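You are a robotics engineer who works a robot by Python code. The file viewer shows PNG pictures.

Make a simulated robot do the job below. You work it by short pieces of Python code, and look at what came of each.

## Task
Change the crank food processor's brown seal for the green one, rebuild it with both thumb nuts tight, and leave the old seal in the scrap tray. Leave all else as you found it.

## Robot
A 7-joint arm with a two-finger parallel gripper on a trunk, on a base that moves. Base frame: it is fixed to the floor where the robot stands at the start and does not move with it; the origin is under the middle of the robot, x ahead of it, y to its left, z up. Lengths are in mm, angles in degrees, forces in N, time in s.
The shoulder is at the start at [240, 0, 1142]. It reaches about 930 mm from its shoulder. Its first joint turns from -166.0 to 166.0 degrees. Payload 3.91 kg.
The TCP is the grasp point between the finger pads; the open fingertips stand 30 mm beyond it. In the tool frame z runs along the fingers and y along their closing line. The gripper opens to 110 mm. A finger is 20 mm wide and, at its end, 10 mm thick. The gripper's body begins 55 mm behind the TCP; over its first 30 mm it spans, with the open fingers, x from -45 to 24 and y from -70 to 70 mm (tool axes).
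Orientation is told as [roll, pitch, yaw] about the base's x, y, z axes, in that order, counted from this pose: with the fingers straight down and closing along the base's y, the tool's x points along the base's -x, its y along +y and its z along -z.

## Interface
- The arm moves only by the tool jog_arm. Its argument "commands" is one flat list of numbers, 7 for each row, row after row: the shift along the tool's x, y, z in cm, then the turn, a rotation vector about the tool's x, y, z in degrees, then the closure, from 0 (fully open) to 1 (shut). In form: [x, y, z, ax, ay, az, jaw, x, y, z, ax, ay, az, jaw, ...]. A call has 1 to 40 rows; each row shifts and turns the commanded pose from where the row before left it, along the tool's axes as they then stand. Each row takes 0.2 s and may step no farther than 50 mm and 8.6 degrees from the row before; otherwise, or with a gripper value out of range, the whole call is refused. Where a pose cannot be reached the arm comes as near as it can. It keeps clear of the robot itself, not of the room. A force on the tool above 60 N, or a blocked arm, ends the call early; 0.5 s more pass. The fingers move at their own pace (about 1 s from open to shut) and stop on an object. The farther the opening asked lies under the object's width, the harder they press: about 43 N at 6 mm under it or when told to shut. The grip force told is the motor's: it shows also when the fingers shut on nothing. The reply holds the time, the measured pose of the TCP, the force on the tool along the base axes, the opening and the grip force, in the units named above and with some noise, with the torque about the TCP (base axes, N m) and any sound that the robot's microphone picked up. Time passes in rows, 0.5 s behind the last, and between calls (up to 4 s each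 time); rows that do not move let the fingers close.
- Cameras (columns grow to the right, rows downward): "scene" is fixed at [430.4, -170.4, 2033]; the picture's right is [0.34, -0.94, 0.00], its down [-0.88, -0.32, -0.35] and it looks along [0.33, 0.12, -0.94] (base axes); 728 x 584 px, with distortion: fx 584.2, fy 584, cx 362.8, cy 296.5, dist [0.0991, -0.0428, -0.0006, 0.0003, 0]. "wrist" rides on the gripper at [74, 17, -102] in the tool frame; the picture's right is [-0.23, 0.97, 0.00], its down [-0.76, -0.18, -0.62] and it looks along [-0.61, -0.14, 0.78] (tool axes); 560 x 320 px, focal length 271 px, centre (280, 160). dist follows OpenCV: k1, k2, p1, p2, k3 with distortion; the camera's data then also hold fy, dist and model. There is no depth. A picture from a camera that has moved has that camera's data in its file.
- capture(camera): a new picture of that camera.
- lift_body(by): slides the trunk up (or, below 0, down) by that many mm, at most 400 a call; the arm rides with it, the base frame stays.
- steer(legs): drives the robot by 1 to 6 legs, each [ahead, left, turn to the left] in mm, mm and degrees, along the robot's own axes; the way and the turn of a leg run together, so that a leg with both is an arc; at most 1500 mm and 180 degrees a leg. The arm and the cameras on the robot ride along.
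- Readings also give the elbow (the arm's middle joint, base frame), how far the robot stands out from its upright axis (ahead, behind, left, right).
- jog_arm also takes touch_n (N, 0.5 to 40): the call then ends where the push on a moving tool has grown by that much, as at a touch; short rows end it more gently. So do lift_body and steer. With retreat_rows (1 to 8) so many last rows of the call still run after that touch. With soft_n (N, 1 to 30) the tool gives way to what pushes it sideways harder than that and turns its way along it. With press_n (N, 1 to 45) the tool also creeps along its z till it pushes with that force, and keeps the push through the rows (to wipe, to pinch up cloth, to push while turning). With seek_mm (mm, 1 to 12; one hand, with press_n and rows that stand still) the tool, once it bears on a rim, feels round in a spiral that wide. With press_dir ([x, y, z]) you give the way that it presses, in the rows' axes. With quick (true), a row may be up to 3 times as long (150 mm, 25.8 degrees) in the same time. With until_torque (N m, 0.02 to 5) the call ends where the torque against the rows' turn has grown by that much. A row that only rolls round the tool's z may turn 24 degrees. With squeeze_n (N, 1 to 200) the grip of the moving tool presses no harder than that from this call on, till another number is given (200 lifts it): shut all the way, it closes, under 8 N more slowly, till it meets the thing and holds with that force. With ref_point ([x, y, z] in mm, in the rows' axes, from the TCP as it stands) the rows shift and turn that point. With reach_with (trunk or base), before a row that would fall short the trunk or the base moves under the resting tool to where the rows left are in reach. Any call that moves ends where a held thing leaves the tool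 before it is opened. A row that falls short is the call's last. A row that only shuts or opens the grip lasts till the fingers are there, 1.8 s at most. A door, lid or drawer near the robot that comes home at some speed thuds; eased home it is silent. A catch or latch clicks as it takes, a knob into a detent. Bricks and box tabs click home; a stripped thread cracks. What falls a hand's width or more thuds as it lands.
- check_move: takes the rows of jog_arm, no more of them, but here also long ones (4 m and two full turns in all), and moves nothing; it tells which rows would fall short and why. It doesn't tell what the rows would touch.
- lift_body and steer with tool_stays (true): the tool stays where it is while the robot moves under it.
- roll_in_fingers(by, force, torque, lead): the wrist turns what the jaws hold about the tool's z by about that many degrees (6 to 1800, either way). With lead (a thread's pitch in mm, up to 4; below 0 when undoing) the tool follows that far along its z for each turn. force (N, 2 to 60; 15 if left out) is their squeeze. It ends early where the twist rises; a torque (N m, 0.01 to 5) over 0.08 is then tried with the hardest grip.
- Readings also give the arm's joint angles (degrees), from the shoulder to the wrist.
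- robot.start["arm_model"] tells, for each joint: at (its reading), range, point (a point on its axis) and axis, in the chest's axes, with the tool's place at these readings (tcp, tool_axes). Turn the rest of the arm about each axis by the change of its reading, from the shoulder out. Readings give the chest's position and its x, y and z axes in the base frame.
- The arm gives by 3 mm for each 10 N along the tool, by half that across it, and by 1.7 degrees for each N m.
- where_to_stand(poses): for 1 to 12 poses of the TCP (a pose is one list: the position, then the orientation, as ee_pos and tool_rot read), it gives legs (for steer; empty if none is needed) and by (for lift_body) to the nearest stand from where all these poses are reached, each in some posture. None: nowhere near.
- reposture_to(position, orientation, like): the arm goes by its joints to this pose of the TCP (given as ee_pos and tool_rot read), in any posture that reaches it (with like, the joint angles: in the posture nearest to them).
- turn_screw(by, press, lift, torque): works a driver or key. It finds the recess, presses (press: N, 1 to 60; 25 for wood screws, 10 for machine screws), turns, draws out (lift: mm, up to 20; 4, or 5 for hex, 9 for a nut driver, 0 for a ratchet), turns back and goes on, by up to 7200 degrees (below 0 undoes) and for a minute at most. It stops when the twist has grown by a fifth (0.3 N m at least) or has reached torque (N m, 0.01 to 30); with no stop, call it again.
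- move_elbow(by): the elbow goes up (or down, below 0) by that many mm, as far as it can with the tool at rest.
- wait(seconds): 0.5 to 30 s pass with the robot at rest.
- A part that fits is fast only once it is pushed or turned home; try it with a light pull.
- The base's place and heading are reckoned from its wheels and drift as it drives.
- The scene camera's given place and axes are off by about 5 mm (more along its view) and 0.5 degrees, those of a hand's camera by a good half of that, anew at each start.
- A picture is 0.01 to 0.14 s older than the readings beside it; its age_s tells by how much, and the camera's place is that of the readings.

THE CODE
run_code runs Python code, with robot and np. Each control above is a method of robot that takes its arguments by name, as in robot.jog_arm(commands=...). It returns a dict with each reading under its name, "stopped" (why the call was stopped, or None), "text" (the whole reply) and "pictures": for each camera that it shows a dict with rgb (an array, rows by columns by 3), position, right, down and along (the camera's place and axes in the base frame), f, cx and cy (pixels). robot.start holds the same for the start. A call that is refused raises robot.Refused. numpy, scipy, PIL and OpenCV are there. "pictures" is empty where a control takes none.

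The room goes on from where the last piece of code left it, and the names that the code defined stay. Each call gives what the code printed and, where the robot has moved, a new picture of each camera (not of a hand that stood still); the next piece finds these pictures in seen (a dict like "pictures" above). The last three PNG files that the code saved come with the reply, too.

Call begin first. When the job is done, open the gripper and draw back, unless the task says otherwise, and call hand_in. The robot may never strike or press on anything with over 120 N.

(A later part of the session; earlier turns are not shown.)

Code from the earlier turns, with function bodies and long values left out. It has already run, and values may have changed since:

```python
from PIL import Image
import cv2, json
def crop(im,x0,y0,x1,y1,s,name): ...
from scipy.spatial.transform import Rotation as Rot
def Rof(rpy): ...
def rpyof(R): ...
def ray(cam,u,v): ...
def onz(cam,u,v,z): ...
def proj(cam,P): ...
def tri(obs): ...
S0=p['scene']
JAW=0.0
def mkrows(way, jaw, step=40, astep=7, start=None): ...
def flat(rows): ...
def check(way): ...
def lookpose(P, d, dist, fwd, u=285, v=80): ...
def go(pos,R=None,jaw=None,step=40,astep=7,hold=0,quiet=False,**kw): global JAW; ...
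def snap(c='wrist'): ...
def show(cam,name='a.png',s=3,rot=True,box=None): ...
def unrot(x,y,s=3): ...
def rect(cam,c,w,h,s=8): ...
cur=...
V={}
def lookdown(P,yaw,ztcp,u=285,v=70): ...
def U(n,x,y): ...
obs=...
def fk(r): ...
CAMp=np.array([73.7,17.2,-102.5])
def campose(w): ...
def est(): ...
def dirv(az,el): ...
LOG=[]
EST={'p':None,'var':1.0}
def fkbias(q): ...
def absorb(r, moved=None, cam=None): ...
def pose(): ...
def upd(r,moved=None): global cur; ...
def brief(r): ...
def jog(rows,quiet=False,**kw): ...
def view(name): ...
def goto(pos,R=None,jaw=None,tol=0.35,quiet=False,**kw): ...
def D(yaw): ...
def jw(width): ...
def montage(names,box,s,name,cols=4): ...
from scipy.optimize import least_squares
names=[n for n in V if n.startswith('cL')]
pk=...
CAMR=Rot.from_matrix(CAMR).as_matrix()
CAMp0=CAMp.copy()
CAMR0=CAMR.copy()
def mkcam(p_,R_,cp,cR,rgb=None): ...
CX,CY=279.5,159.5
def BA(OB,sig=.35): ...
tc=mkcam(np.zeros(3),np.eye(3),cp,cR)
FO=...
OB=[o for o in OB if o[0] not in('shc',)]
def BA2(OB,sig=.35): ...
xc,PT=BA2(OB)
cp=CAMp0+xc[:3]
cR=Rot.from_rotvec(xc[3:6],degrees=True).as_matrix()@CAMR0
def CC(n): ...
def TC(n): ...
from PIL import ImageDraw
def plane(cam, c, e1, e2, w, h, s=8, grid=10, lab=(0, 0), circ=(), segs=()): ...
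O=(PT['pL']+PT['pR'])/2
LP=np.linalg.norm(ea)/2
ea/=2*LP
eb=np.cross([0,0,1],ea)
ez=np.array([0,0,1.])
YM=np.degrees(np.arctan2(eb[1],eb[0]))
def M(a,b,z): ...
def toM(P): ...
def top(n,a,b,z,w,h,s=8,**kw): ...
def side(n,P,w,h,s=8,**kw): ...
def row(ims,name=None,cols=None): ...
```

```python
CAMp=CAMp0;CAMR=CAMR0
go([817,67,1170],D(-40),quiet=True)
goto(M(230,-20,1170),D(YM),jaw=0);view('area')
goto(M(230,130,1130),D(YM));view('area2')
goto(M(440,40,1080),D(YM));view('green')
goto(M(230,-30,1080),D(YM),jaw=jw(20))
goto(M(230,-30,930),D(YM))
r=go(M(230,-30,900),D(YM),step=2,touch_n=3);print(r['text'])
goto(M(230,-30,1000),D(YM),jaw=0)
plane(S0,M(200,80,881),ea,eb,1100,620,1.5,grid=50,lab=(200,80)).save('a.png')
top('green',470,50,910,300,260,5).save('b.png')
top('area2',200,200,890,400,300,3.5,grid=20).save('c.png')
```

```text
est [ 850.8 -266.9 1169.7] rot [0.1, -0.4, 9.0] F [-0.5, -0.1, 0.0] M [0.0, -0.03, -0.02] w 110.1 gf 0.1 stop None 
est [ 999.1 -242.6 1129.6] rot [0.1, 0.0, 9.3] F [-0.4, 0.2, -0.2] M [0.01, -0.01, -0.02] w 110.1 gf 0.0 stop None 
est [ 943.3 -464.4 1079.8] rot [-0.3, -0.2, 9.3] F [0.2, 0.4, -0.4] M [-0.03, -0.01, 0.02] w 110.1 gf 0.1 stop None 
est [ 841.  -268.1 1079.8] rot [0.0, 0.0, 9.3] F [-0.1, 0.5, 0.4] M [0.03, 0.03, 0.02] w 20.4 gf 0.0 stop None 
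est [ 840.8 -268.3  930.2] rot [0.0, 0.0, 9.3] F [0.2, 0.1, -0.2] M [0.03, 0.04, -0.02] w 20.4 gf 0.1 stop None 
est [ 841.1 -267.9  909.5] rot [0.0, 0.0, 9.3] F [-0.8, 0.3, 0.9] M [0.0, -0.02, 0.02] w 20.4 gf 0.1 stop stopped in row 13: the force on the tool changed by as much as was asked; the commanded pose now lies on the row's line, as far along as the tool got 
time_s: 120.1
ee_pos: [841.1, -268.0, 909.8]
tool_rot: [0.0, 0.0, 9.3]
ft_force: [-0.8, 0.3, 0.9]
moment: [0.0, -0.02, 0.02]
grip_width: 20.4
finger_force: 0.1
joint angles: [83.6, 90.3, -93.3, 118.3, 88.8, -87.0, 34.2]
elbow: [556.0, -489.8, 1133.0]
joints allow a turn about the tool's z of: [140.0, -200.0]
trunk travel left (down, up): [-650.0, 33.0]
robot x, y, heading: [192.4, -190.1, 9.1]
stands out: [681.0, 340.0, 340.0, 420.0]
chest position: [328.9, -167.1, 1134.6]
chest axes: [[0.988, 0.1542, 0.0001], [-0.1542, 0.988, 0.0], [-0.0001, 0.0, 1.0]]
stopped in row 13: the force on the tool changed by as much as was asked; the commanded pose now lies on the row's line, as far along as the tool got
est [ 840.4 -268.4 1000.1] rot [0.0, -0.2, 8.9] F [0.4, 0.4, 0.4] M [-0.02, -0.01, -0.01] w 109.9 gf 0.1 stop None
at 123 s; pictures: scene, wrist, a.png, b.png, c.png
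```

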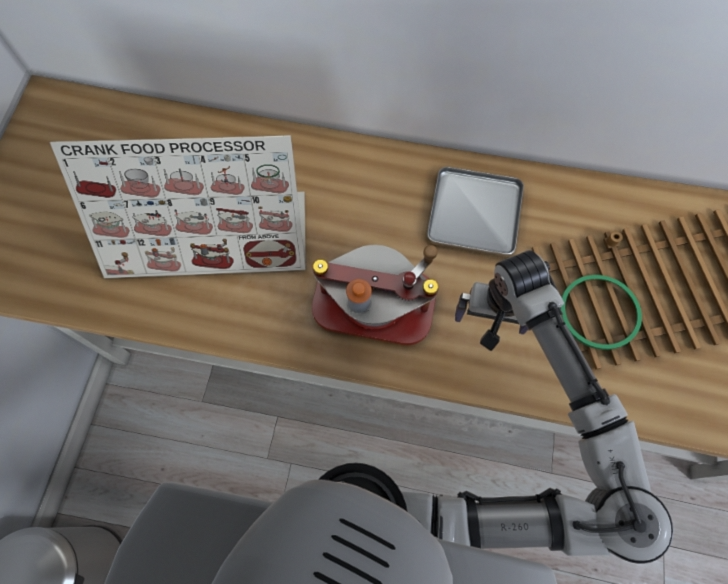

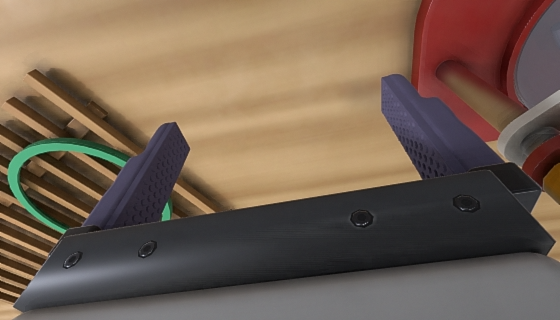

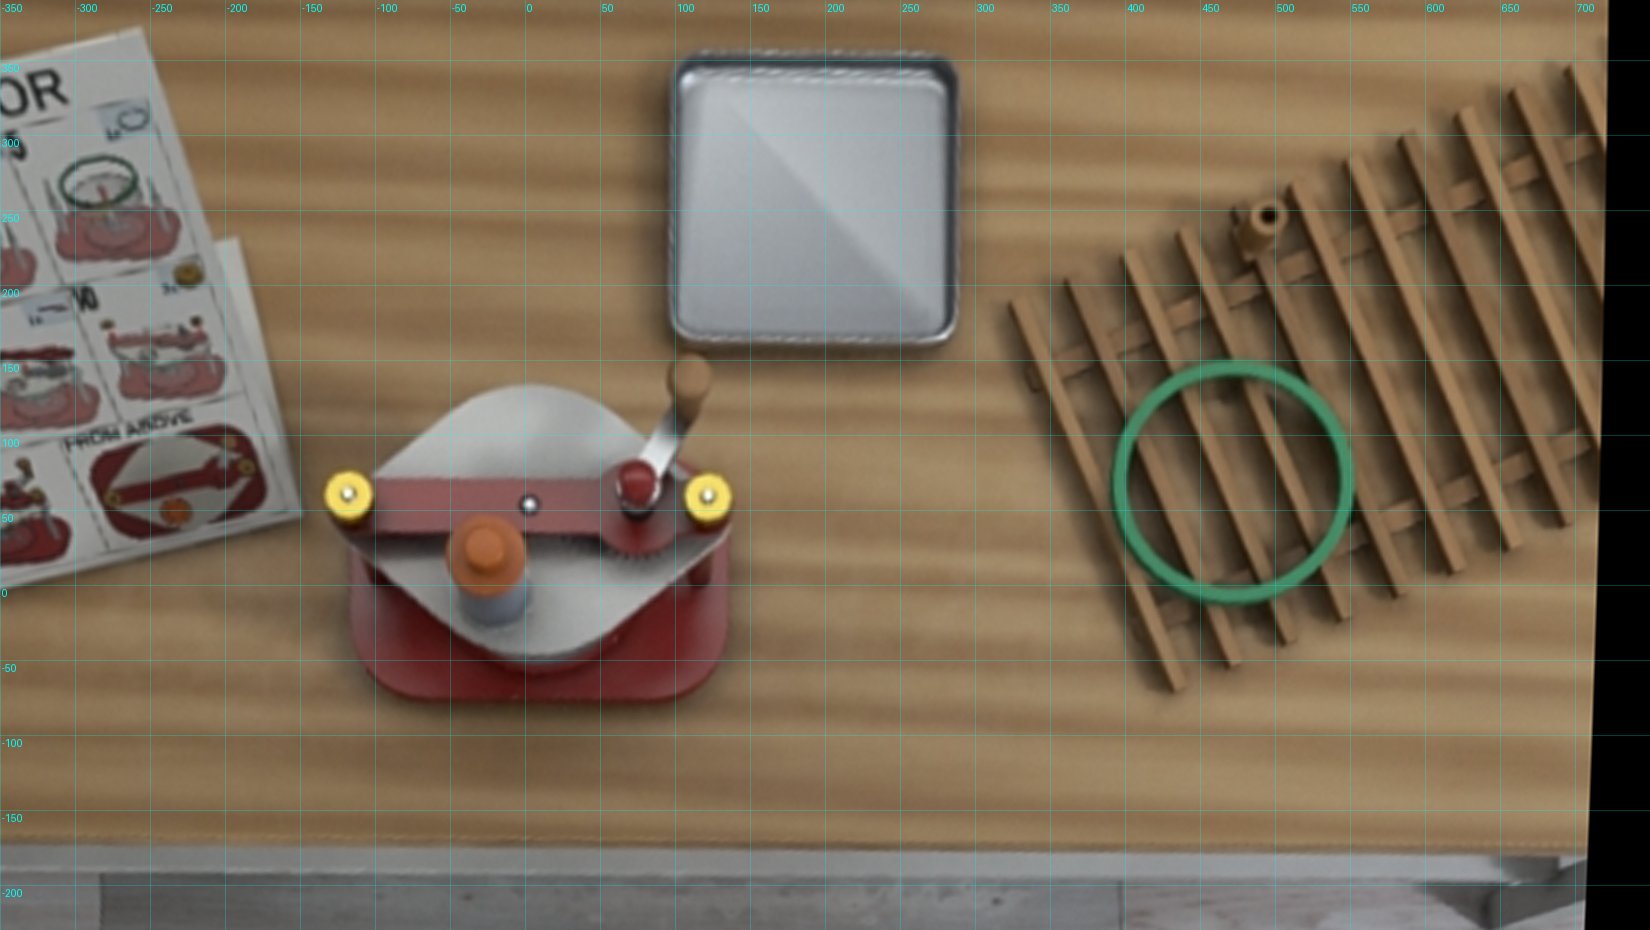

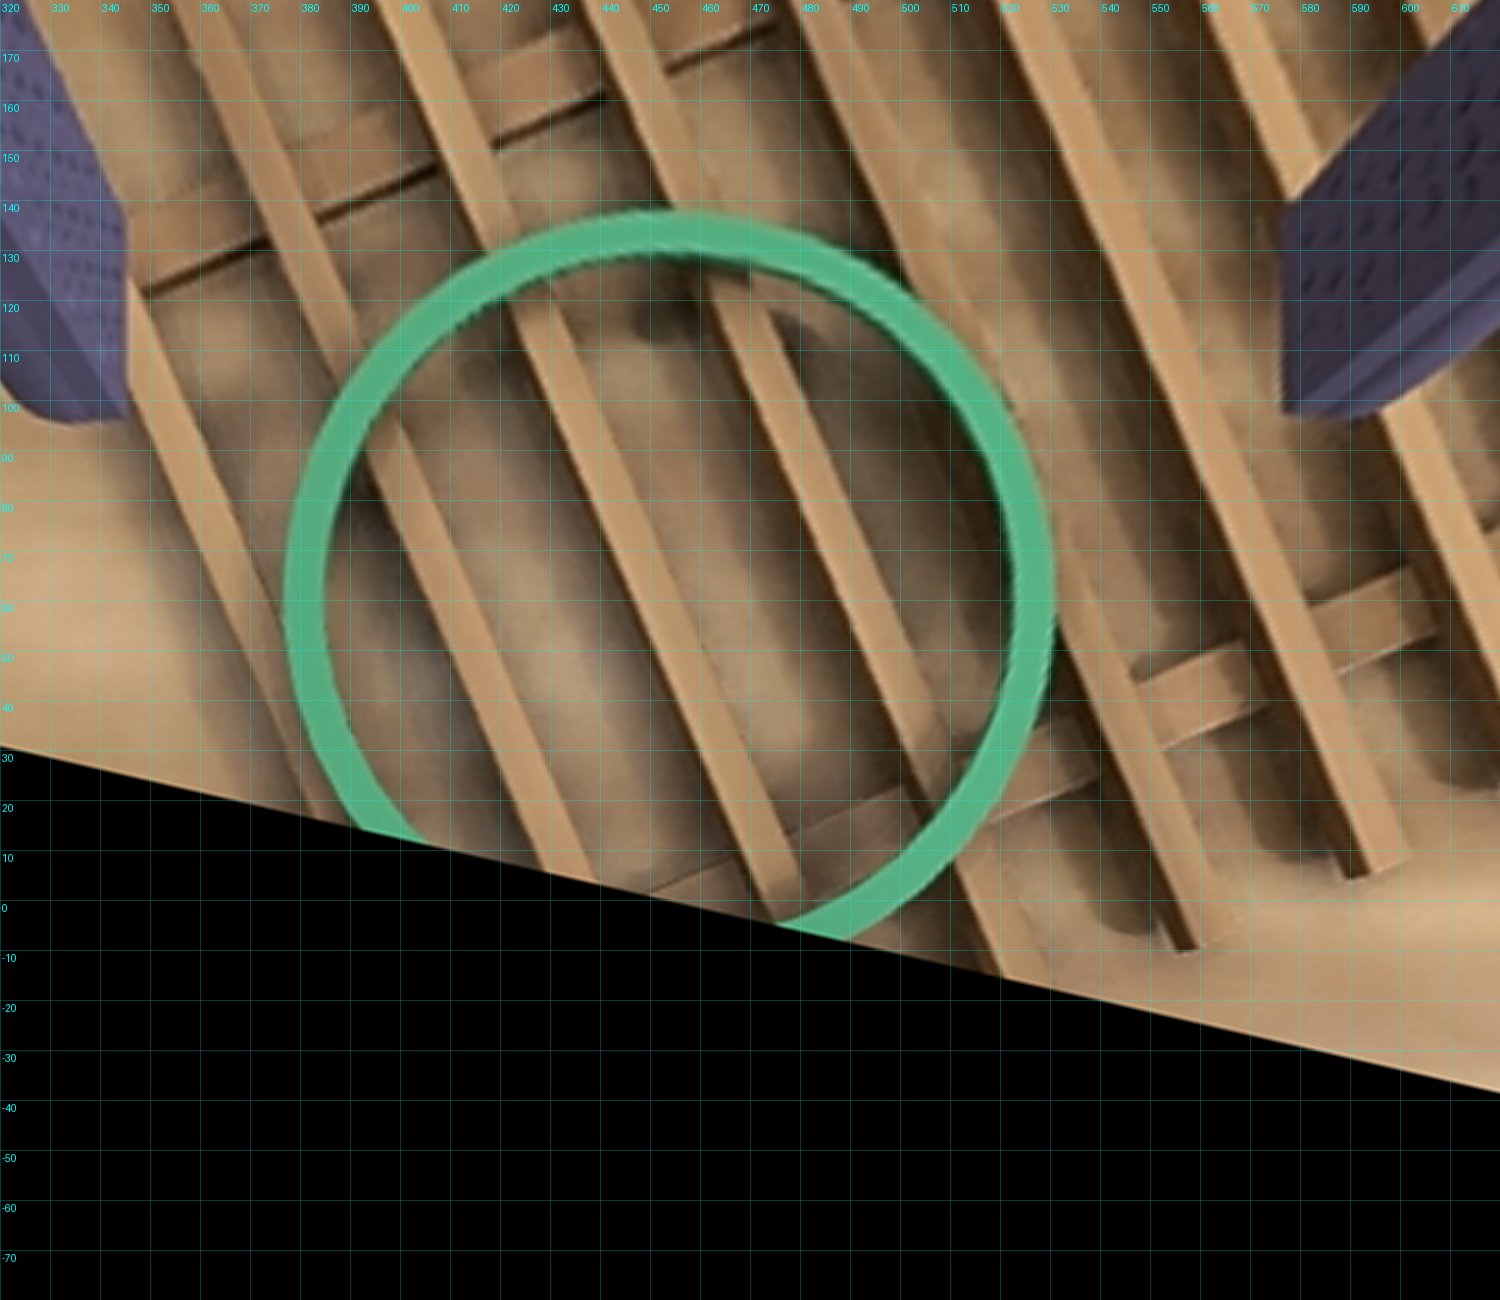

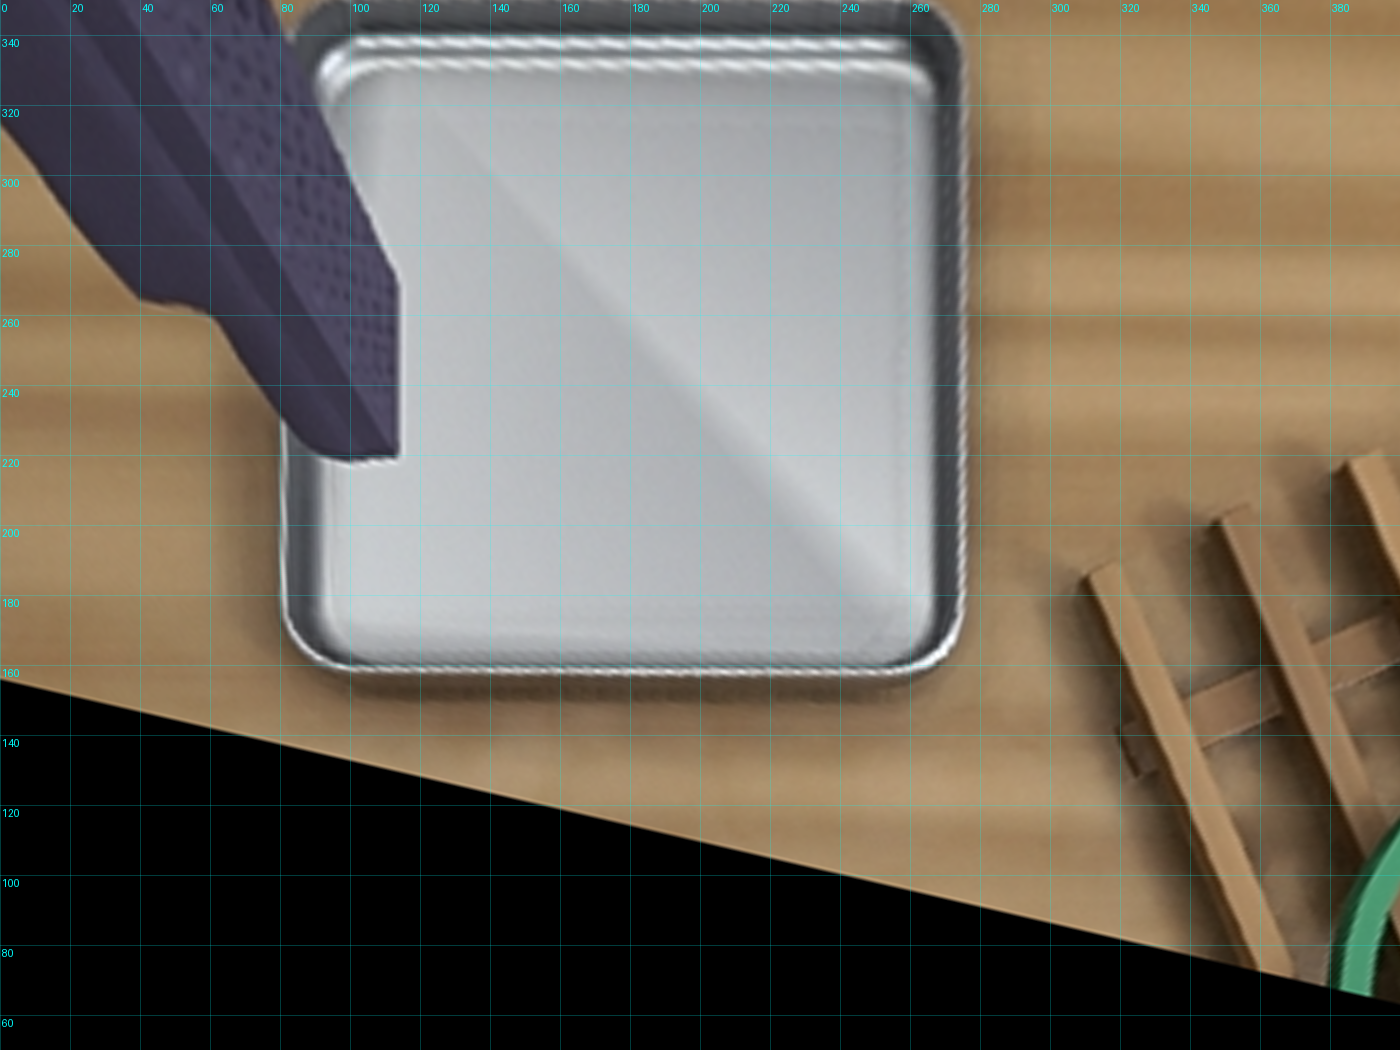

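```python
from scipy.ndimage import map_coordinates,gaussian_filter1d
ZT=880.
def edges(cam,c,e1,e2,r,rng=2.0,angs=None):
    angs=np.radians(np.arange(0,360,4) if angs is None else angs);rr=np.arange(-rng-1,rng+1.01,.1)+r
    P=np.array(c)+(rr[None,:,None]*(np.cos(angs)[:,None,None]*e1+np.sin(angs)[:,None,None]*e2))
    uv=proj(cam,P.reshape(-1,3));im=cam['rgb'].astype(float)
    pr=np.stack([map_coordinates(im[...,k],[uv[:,1],uv[:,0]],order=3,mode='nearest') for k in range(3)],-1).reshape(len(angs),len(rr),3)
    g=np.linalg.norm(gaussian_filter1d(pr,2.5,axis=1,order=1),axis=2)[:,10:-10];i=g.argmax(1)
    ok=(i>0)&(i<g.shape[1]-1)&((uv[:,1].reshape(len(angs),-1).min(1))>1)
    re=rr[10:-10][i];return np.c_[re*np.cos(angs),re*np.sin(angs)][ok],g.max(1)[ok]
def fitc(cam,c,r,e1=None,e2=None,rng=2.0,angs=None,fixr=False):
    e1=ea if e1 is None else np.array(e1,float);e2=eb if e2 is None else np.array(e2,float);c=np.array(c,float)
    for it in range(3):
        pts,g=edges(cam,c,e1,e2,r,rng if it==0 else min(rng,1.2),angs);w=np.sqrt(np.minimum(g/np.median(g),1))
        s=least_squares(lambda x:np.r_[w*(np.linalg.norm(pts-x[:2],axis=1)-x[2]),(x[2]-r)*(100 if fixr else 0)],[0,0,r],loss='cauchy',f_scale=.25)
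        c=c+s.x[0]*e1+s.x[1]*e2;r=s.x[2]
    return c,r,float(np.median(np.abs(s.fun)))
def meas(n,a,b,z,r,w=None,s=10,**kw):
    c,r2,e=fitc(CC(n),M(a,b,z),r,**kw);m=toM(c);print(n,'centre',np.round(m,2).tolist(),'r %.2f res %.2f'%(r2,e))
    w=w or 2*r+20
    return m,top(n,a,b,z,w,w,s,circ=[(m[0],m[1],r2)],grid=5)
goto(M(230,-30,1150),D(YM),jaw=jw(46),quiet=True)
goto(M(-21.6,-45.6,1150),D(YM),quiet=True)
goto(M(-21.6,-45.6,1112),D(YM));view('pu1')
goto(M(-21.6,-45.6,1112),D(YM+90));view('pu2')
ims=[]
for n in('pu1','pu2','t189','t99'):
    ims.append(meas(n,-21.6,-45.6,1056,23.5,s=8)[1])
row(ims,'a.png',2)
```

```text
est [ 785.3  -22.4 1111.9] rot [0.1, 0.0, 9.6] F [0.6, -0.2, -0.1] M [0.01, -0.01, 0.0] w 45.9 gf 0.1 stop None 
est [ 785.1  -22.3 1112. ] rot [0.0, 0.5, 99.2] F [-0.3, 0.1, -0.7] M [-0.02, 0.0, 0.04] w 45.9 gf 0.1 stop None 
pu1 centre [-21.95, -46.57, 1056.0] r 22.87 res 0.14
pu2 centre [-21.47, -46.36, 1056.0] r 23.11 res 0.10
t189 centre [-21.07, -45.51, 1056.0] r 23.33 res 0.22
t99 centre [-20.65, -46.17, 1056.0] r 23.31 res 0.20
at 138 s; pictures: scene, wrist, a.png
```

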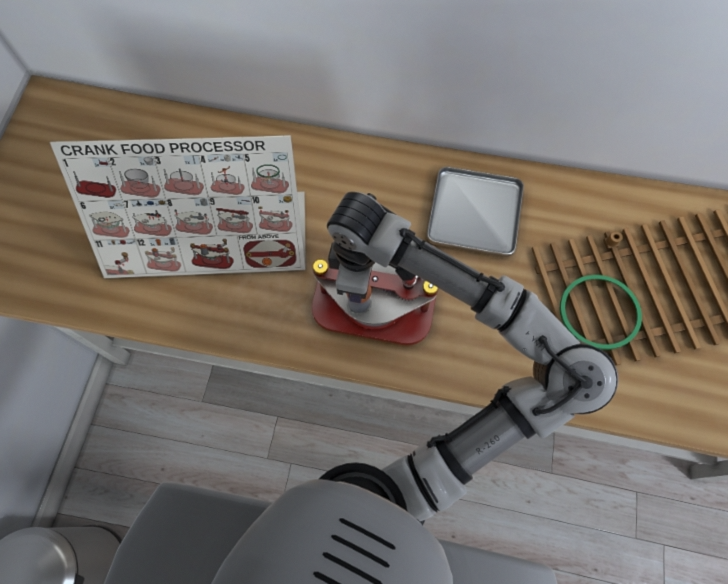

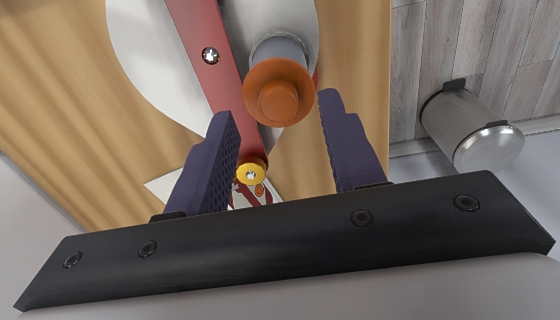

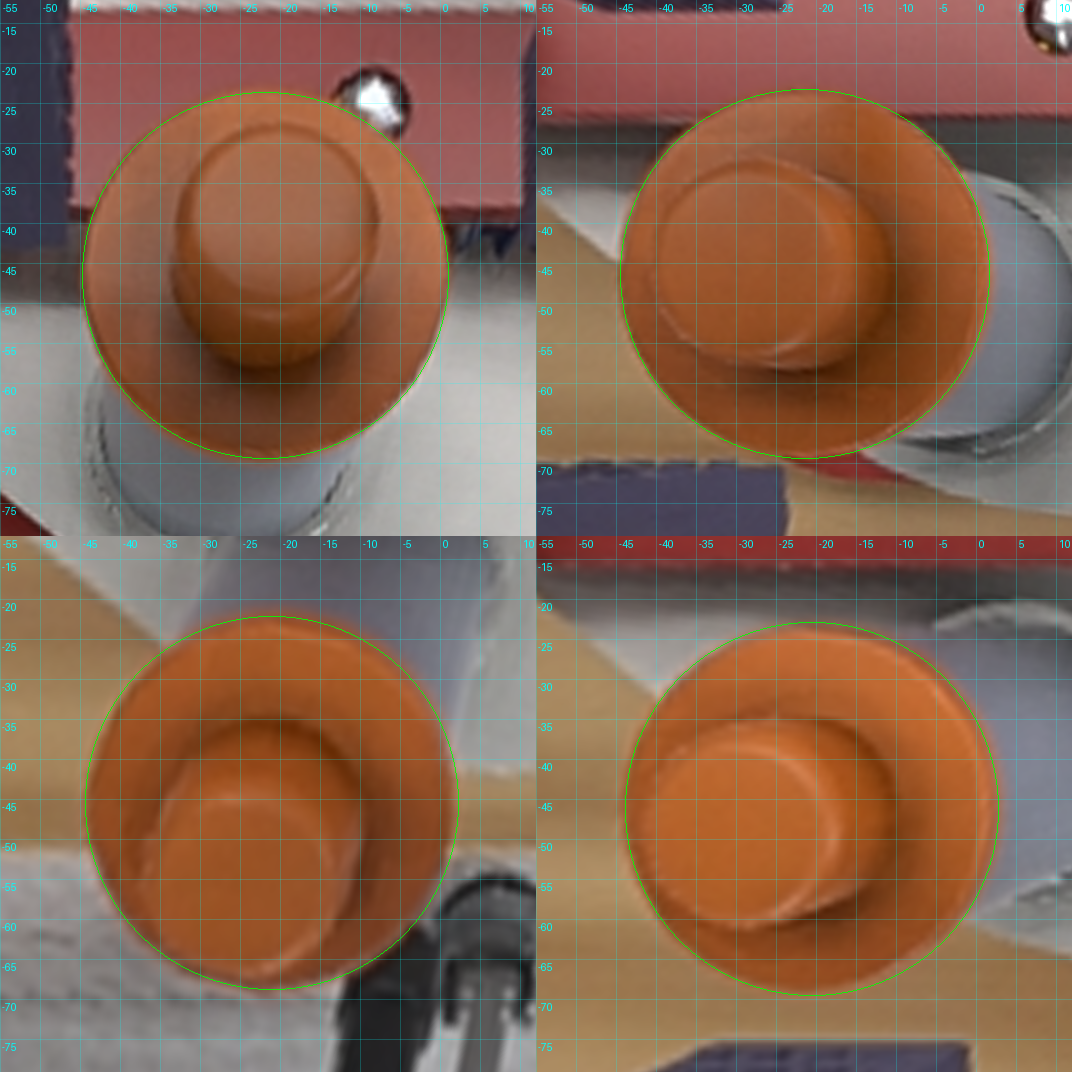

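```python
def jaws(width=None,sq=None,quiet=False):
    global JAW
    JAW=1.0 if width is None else jw(width)
    kw={} if sq is None else dict(squeeze_n=sq)
    return jog([[0,0,0,0,0,0,JAW]]*1+[[0,0,0,0,0,0,JAW]]*3,quiet=quiet,**kw)
def dz(d,step=2,touch=None,quiet=False,hold=0,**kw):
    n=int(np.ceil(abs(d)/step));v=pose()[1].T@np.array([0,0,d/n])/10
    if touch: kw['touch_n']=touch
    return jog([[*v,0,0,0,JAW]]*n+[[0,0,0,0,0,0,JAW]]*hold,quiet=quiet,**kw)
def force(t=2):
    r=robot.wait(seconds=t);upd(r,np.zeros(3));print('mean F',r['ft_force'],'M',r['moment'],'w',r['grip_width']);return r
def where(): m=toM(EST['p']);print('TCP in M',np.round(m,2).tolist(),'tip z %.1f'%(m[2]-30),'yaw-YM %.1f'%(cur['tool_rot'][2]-YM));return m
goto(M(-21.7,-46,1112),D(YM),jaw=jw(40))
force()
goto(M(-21.7,-46,1088),D(YM),step=6)
jaws(sq=20);where();view('pu_g')
dz(20,step=4,touch=8);force()
view('pu_l');show(V['pu_l'])
```

```text
est [ 785.   -22.6 1111.9] rot [-0.1, 0.3, 9.3] F [-0.4, -0.3, 0.0] M [0.01, 0.01, -0.02] w 39.5 gf 0.1 stop None 
mean F [-0.4, -0.3, -0.3] M [0.01, 0.01, 0.0] w 39.5
est [ 784.9  -22.3 1088. ] rot [0.0, 0.2, 9.1] F [-0.3, -0.4, 0.4] M [0.0, -0.01, 0.0] w 39.5 gf 0.1 stop None 
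est [ 784.8  -22.2 1088.1] rot [0.0, -0.3, 9.2] F [0.1, -0.3, 0.4] M [0.03, 0.02, 0.01] w 22.3 gf 20.3 stop None 
TCP in M [-21.95, -45.88, 1088.05] tip z 1058.1 yaw-YM -0.0
est [ 785.1  -22.  1107.6] rot [0.0, -0.3, 9.2] F [-0.5, 0.2, 0.0] M [-0.01, 0.01, 0.01] w 22.3 gf 21.0 stop None 
mean F [-0.5, 0.0, -0.3] M [0.01, -0.02, 0.01] w 22.3
at 153 s; pictures: scene, wrist, a.png
```

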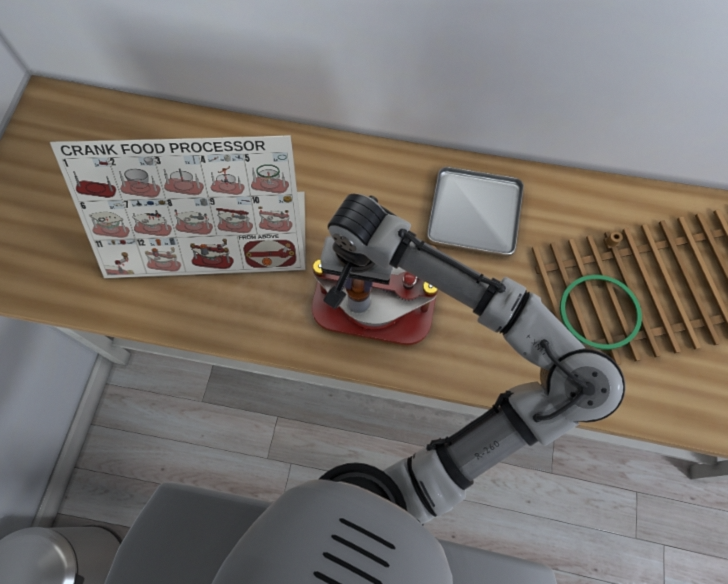

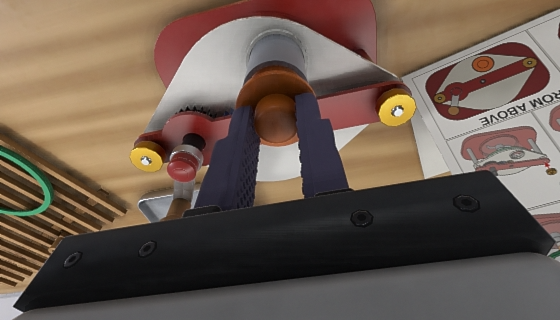

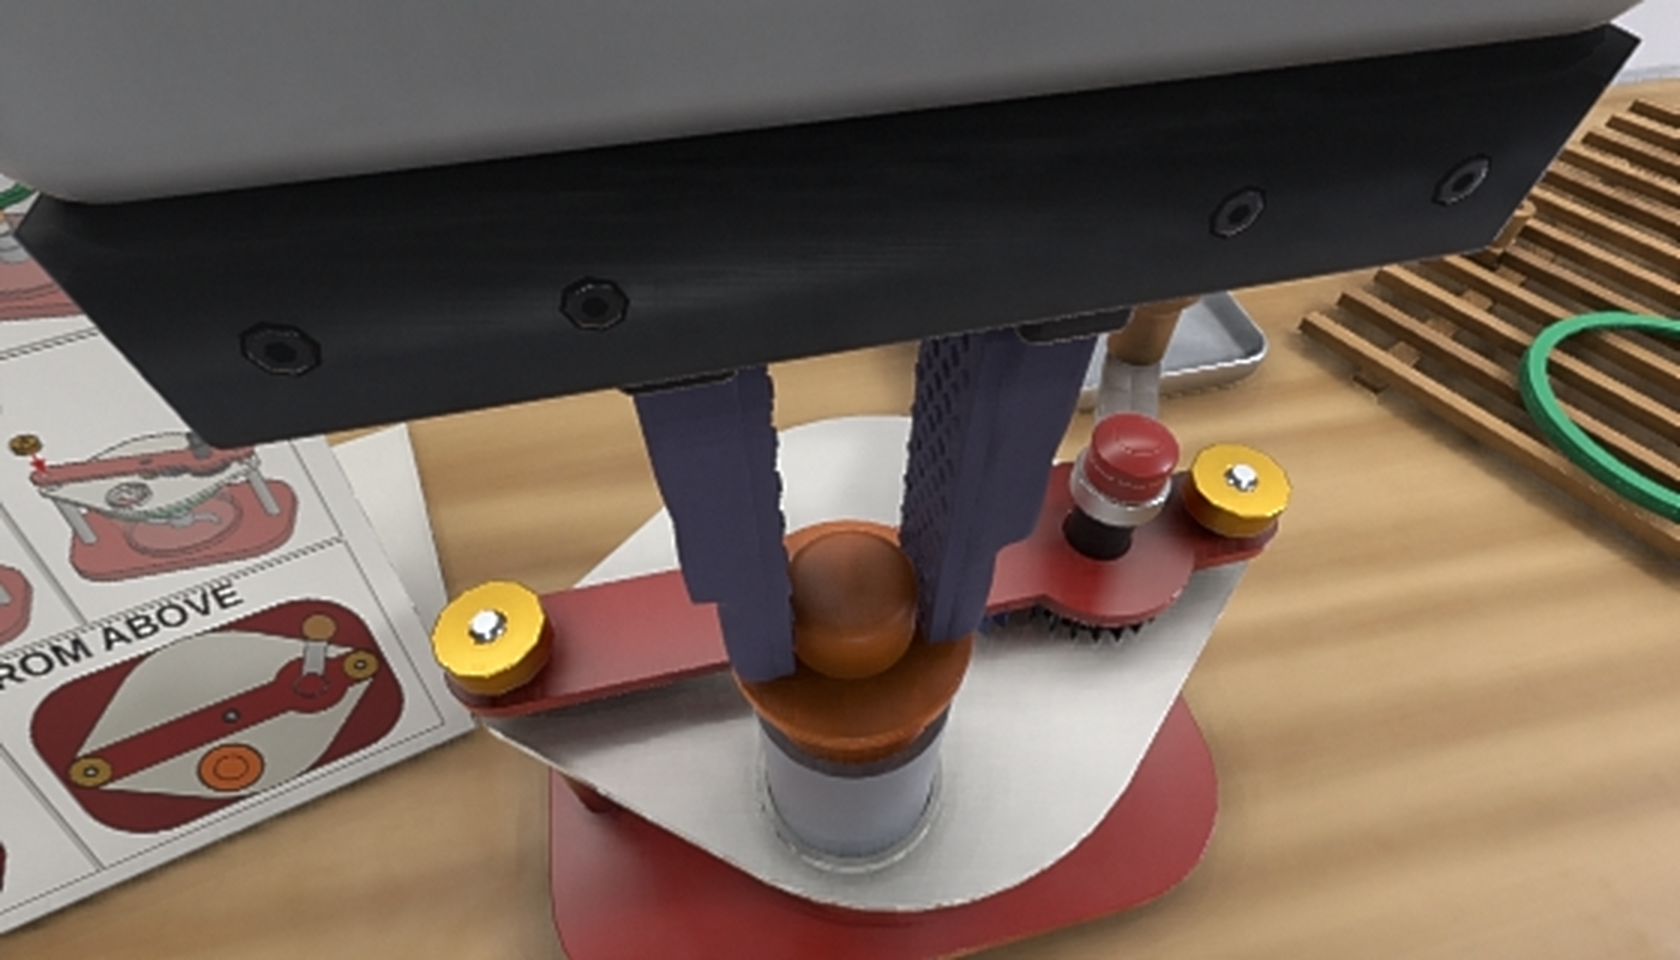

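```python
PARK={}
dz(65,step=5,touch=8);view('pu_l2')
show(V['pu_l2'],'a.png',2);show(snap('scene'),'b.png',4,False,(280,190,480,360))
```

```text
est [ 785.6  -20.5 1172.7] rot [-0.1, -0.2, 9.3] F [-0.3, 0.0, -0.7] M [0.01, 0.03, 0.05] w 22.3 gf 20.7 stop None
at 156 s; pictures: scene, wrist, a.png, b.png
```

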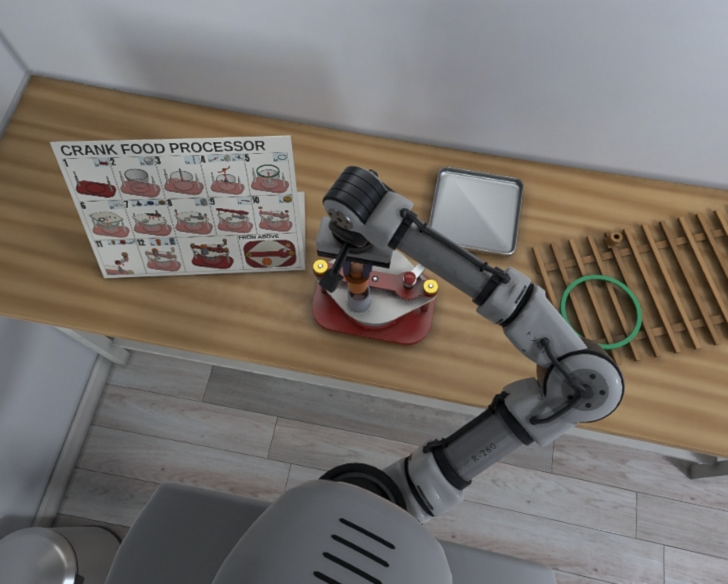

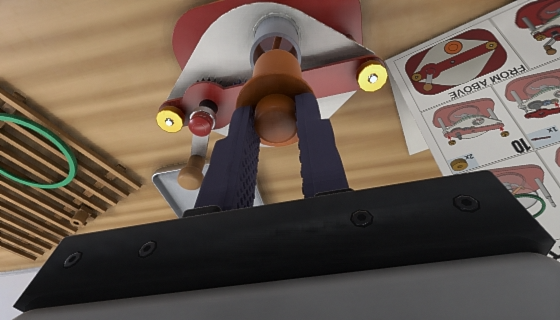

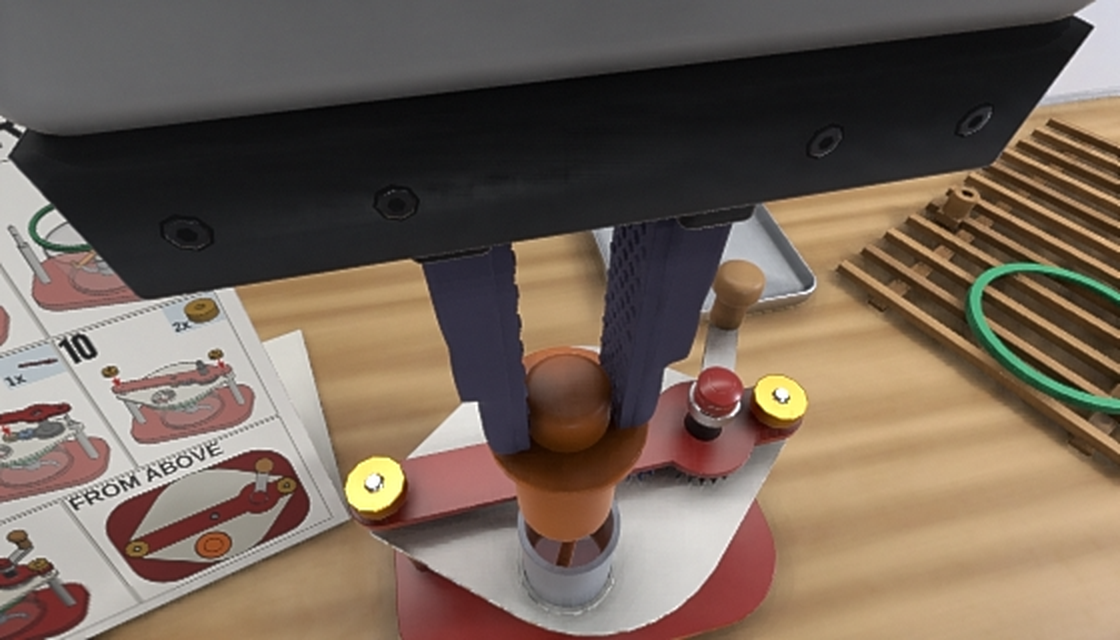

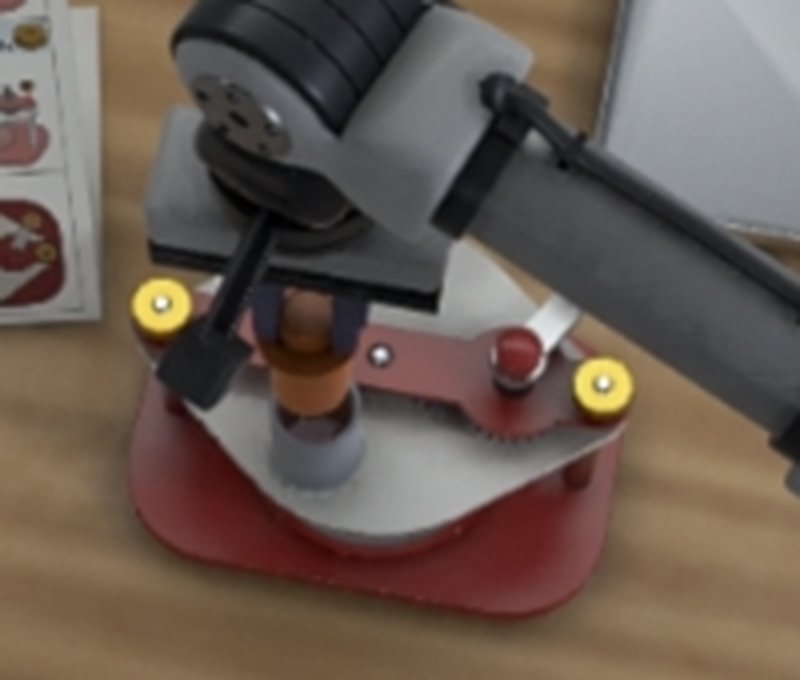

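```python
goto(M(-21.7,-46,1190),D(YM),quiet=True)
goto(M(200,115,1190),D(YM),quiet=True,step=30)
goto(M(200,115,990),D(YM),step=30)
dz(-40,step=1.5,touch=2.5);m=where();print(cur['stopped'])
```

```text
est [ 979.2 -215.2  990.2] rot [0.0, -0.2, 9.3] F [-0.1, -0.5, -0.4] M [-0.03, 0.0, -0.07] w 22.3 gf 20.9 stop None 
est [ 980.7 -215.5  971.7] rot [0.1, -0.2, 9.3] F [0.5, 0.0, 0.0] M [0.02, -0.04, 0.0] w 22.3 gf 20.5 stop stopped in row 15: the force on the tool changed by as much as was asked; the commanded pose now lies on the row's line, as far along as the tool got 
TCP in M [200.24, 116.53, 971.74] tip z 941.7 yaw-YM 0.1
stopped in row 15: the force on the tool changed by as much as was asked; the commanded pose now lies on the row's line, as far along as the tool got
at 170 s; pictures: scene, wrist
```

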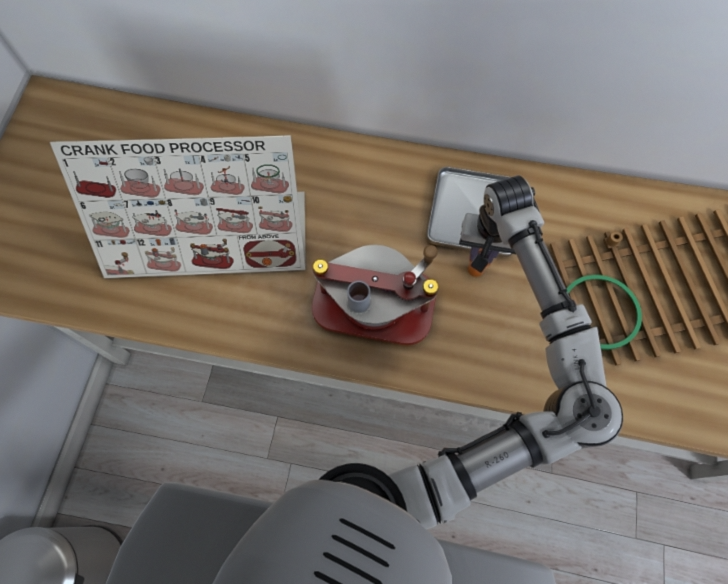

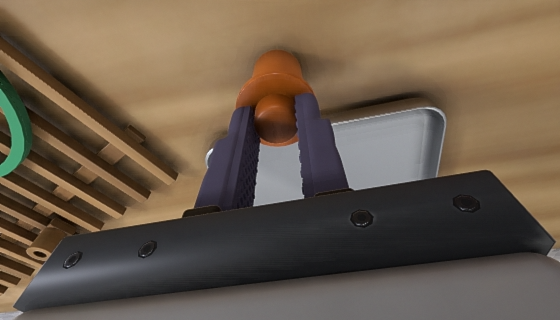

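```python
dz(-0.7,hold=3);m=where()
if cur['ft_force'][2]>0.8:
    PARK['pusher']=m;jaws(40);dz(40,step=8);view('pk_pusher')
    goto(M(200,115,1150),D(YM),jaw=jw(60),quiet=True)
    goto(M(-21.7,-46,1150),D(YM),quiet=True)
    goto(M(-21.7,-46,1095),D(YM));view('tu1')
    row([meas('pk_pusher',200,116,939.5,23)[1],meas('tu1',-21.7,-46,1052,21)[1],meas('tu1',-21.7,-46,1052,18)[1]],'a.png')
```

```text
est [ 980.8 -215.4  971.4] rot [0.0, -0.1, 9.3] F [-0.4, -0.1, 0.4] M [-0.01, -0.01, -0.01] w 22.3 gf 20.4 stop None 
TCP in M [200.2, 116.56, 971.41] tip z 941.4 yaw-YM 0.1
at 171 s; pictures: scene, wrist
```

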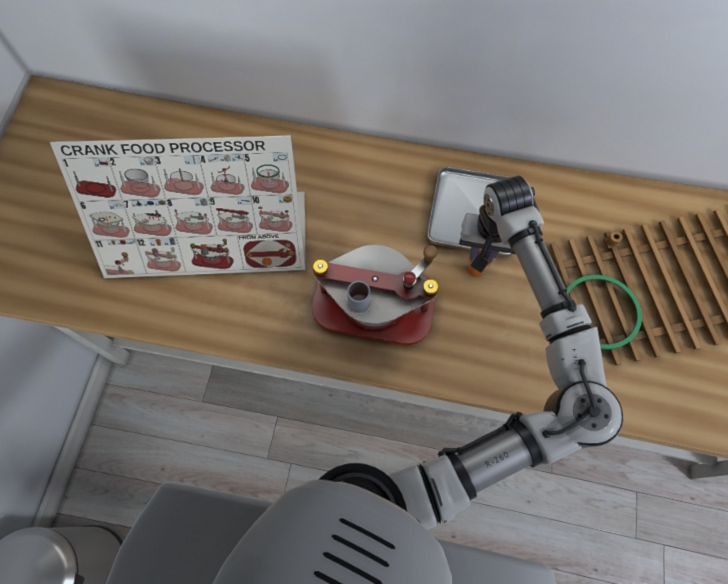

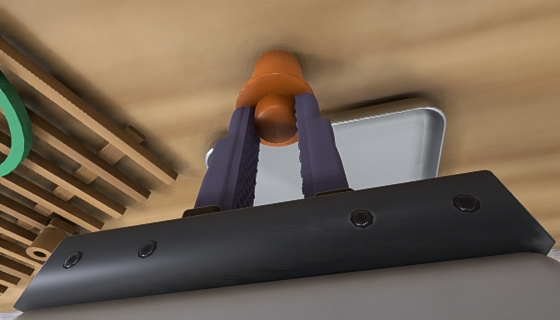

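```python
dz(-0.8,hold=4);m=where();print(cur['text'])
```

```text
est [ 980.7 -214.8  970.7] rot [0.0, -0.2, 9.3] F [0.7, -0.8, 2.7] M [-0.01, -0.03, 0.0] w 22.3 gf 20.5 stop None 
TCP in M [199.6, 116.55, 970.74] tip z 940.7 yaw-YM 0.1
time_s: 172.0
ee_pos: [981.2, -214.3, 971.0]
tool_rot: [0.0, -0.2, 9.3]
ft_force: [0.7, -0.8, 2.7]
mean force: [0.02, -0.58, 2.2]
moment: [-0.01, -0.03, 0.0]
grip_width: 22.3
finger_force: 20.5
joint angles: [60.6, 91.9, -87.1, 90.8, 91.9, -92.7, 29.8]
elbow: [677.0, -411.8, 1154.5]
joints allow a turn about the tool's z of: [140.0, -200.0]
trunk travel left (down, up): [-658.0, 25.0]
robot x, y, heading: [192.4, -190.1, 9.1]
stands out: [825.0, 340.0, 340.0, 361.0]
chest position: [329.0, -168.8, 1142.5]
chest axes: [[0.988, 0.1542, 0.0002], [-0.1542, 0.988, 0.0], [-0.0002, 0.0, 1.0]]
at 172 s; pictures: scene, wrist
```

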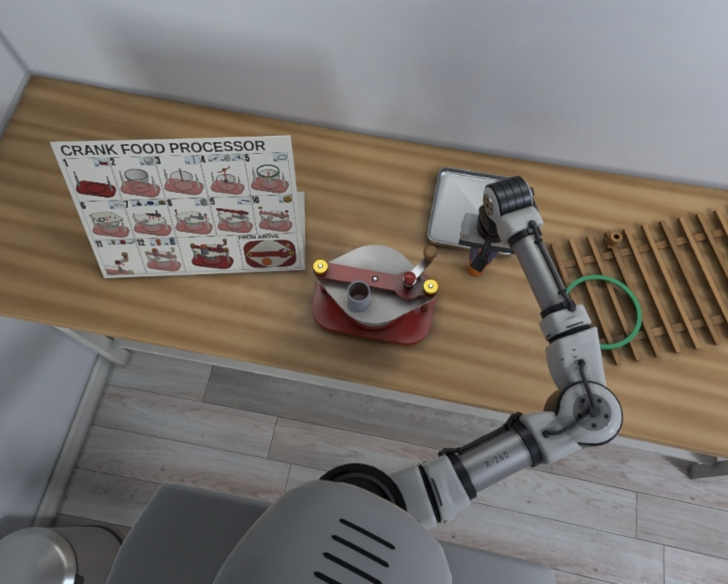

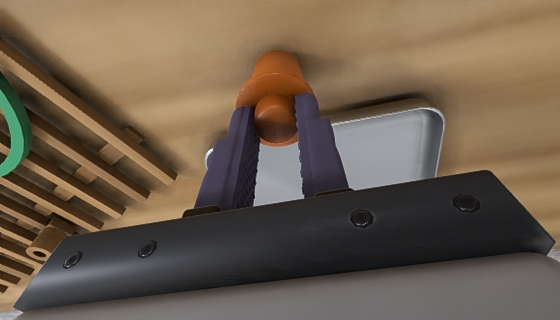

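```python
print(cur.keys())
def brief(r):
    snd={k:v for k,v in r.items() if 'sound' in k or 'hear' in k or 'micro' in k}
    m=toM(EST['p']);st=(r['stopped'] or '')[:110]
    return f"M {np.round(m,1).tolist()} rot {r['tool_rot']} F {r['ft_force']} Fm {r.get('mean force','')} Mo {r['moment']} w {r['grip_width']} gf {r['finger_force']} {st} {snd if snd else ''}"
def force(t=2):
    r=robot.wait(seconds=t);upd(r,np.zeros(3));print('mean F',r.get('mean force'),'M',r['moment'],'w',r['grip_width']);return r
def Fz(): return cur.get('mean force',cur['ft_force'])[2]
dz(0.5,hold=2,quiet=True)
PARK['pusher']=where();jaws(40);dz(40,step=8);view('pk_pusher')
goto(M(200,115,1150),D(YM),jaw=jw(60),quiet=True)
goto(M(-21.7,-46,1150),D(YM),quiet=True)
goto(M(-21.7,-46,1095),D(YM));view('tu1')
row([meas('pk_pusher',200,116,939.5,23,s=8)[1],meas('tu1',-21.7,-46,1052,21,s=8,rng=1.3)[1],meas('tu1',-21.7,-46,1052,18,w=62,s=8,rng=1.3)[1]],'a.png')
```

```text
dict_keys(['stopped', 'text', 'time_s', 'ee_pos', 'tool_rot', 'ft_force', 'mean force', 'moment', 'grip_width', 'finger_force', 'joint angles', 'elbow', "joints allow a turn about the tool's z of", 'trunk travel left (down, up)', 'robot x, y, heading', 'stands out', 'chest position', 'chest axes', 'pictures'])
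TCP in M [199.3, 116.54, 971.14] tip z 941.1 yaw-YM 0.1
M [199.3, 116.5, 970.9] rot [0.0, -0.2, 9.3] F [-0.5, 0.7, 0.1] Fm [0.09, -0.23, 0.64] Mo [0.0, 0.0, 0.0] w 40.7 gf 0.1  
M [200.2, 114.6, 1010.1] rot [0.0, -0.2, 9.3] F [0.0, -0.2, 0.6] Fm  Mo [0.01, 0.01, 0.03] w 40.7 gf 0.0  
M [-21.7, -45.7, 1095.4] rot [0.0, 0.2, 9.3] F [-0.6, -0.5, -0.9] Fm  Mo [0.01, 0.0, 0.0] w 60.7 gf 0.0  
pk_pusher centre [199.68, 114.95, 939.5] r 22.73 res 0.16
tu1 centre [-22.17, -46.75, 1052.0] r 20.94 res 0.10
tu1 centre [-22.19, -46.64, 1052.0] r 18.07 res 0.00
at 184 s; pictures: scene, wrist, a.png
```

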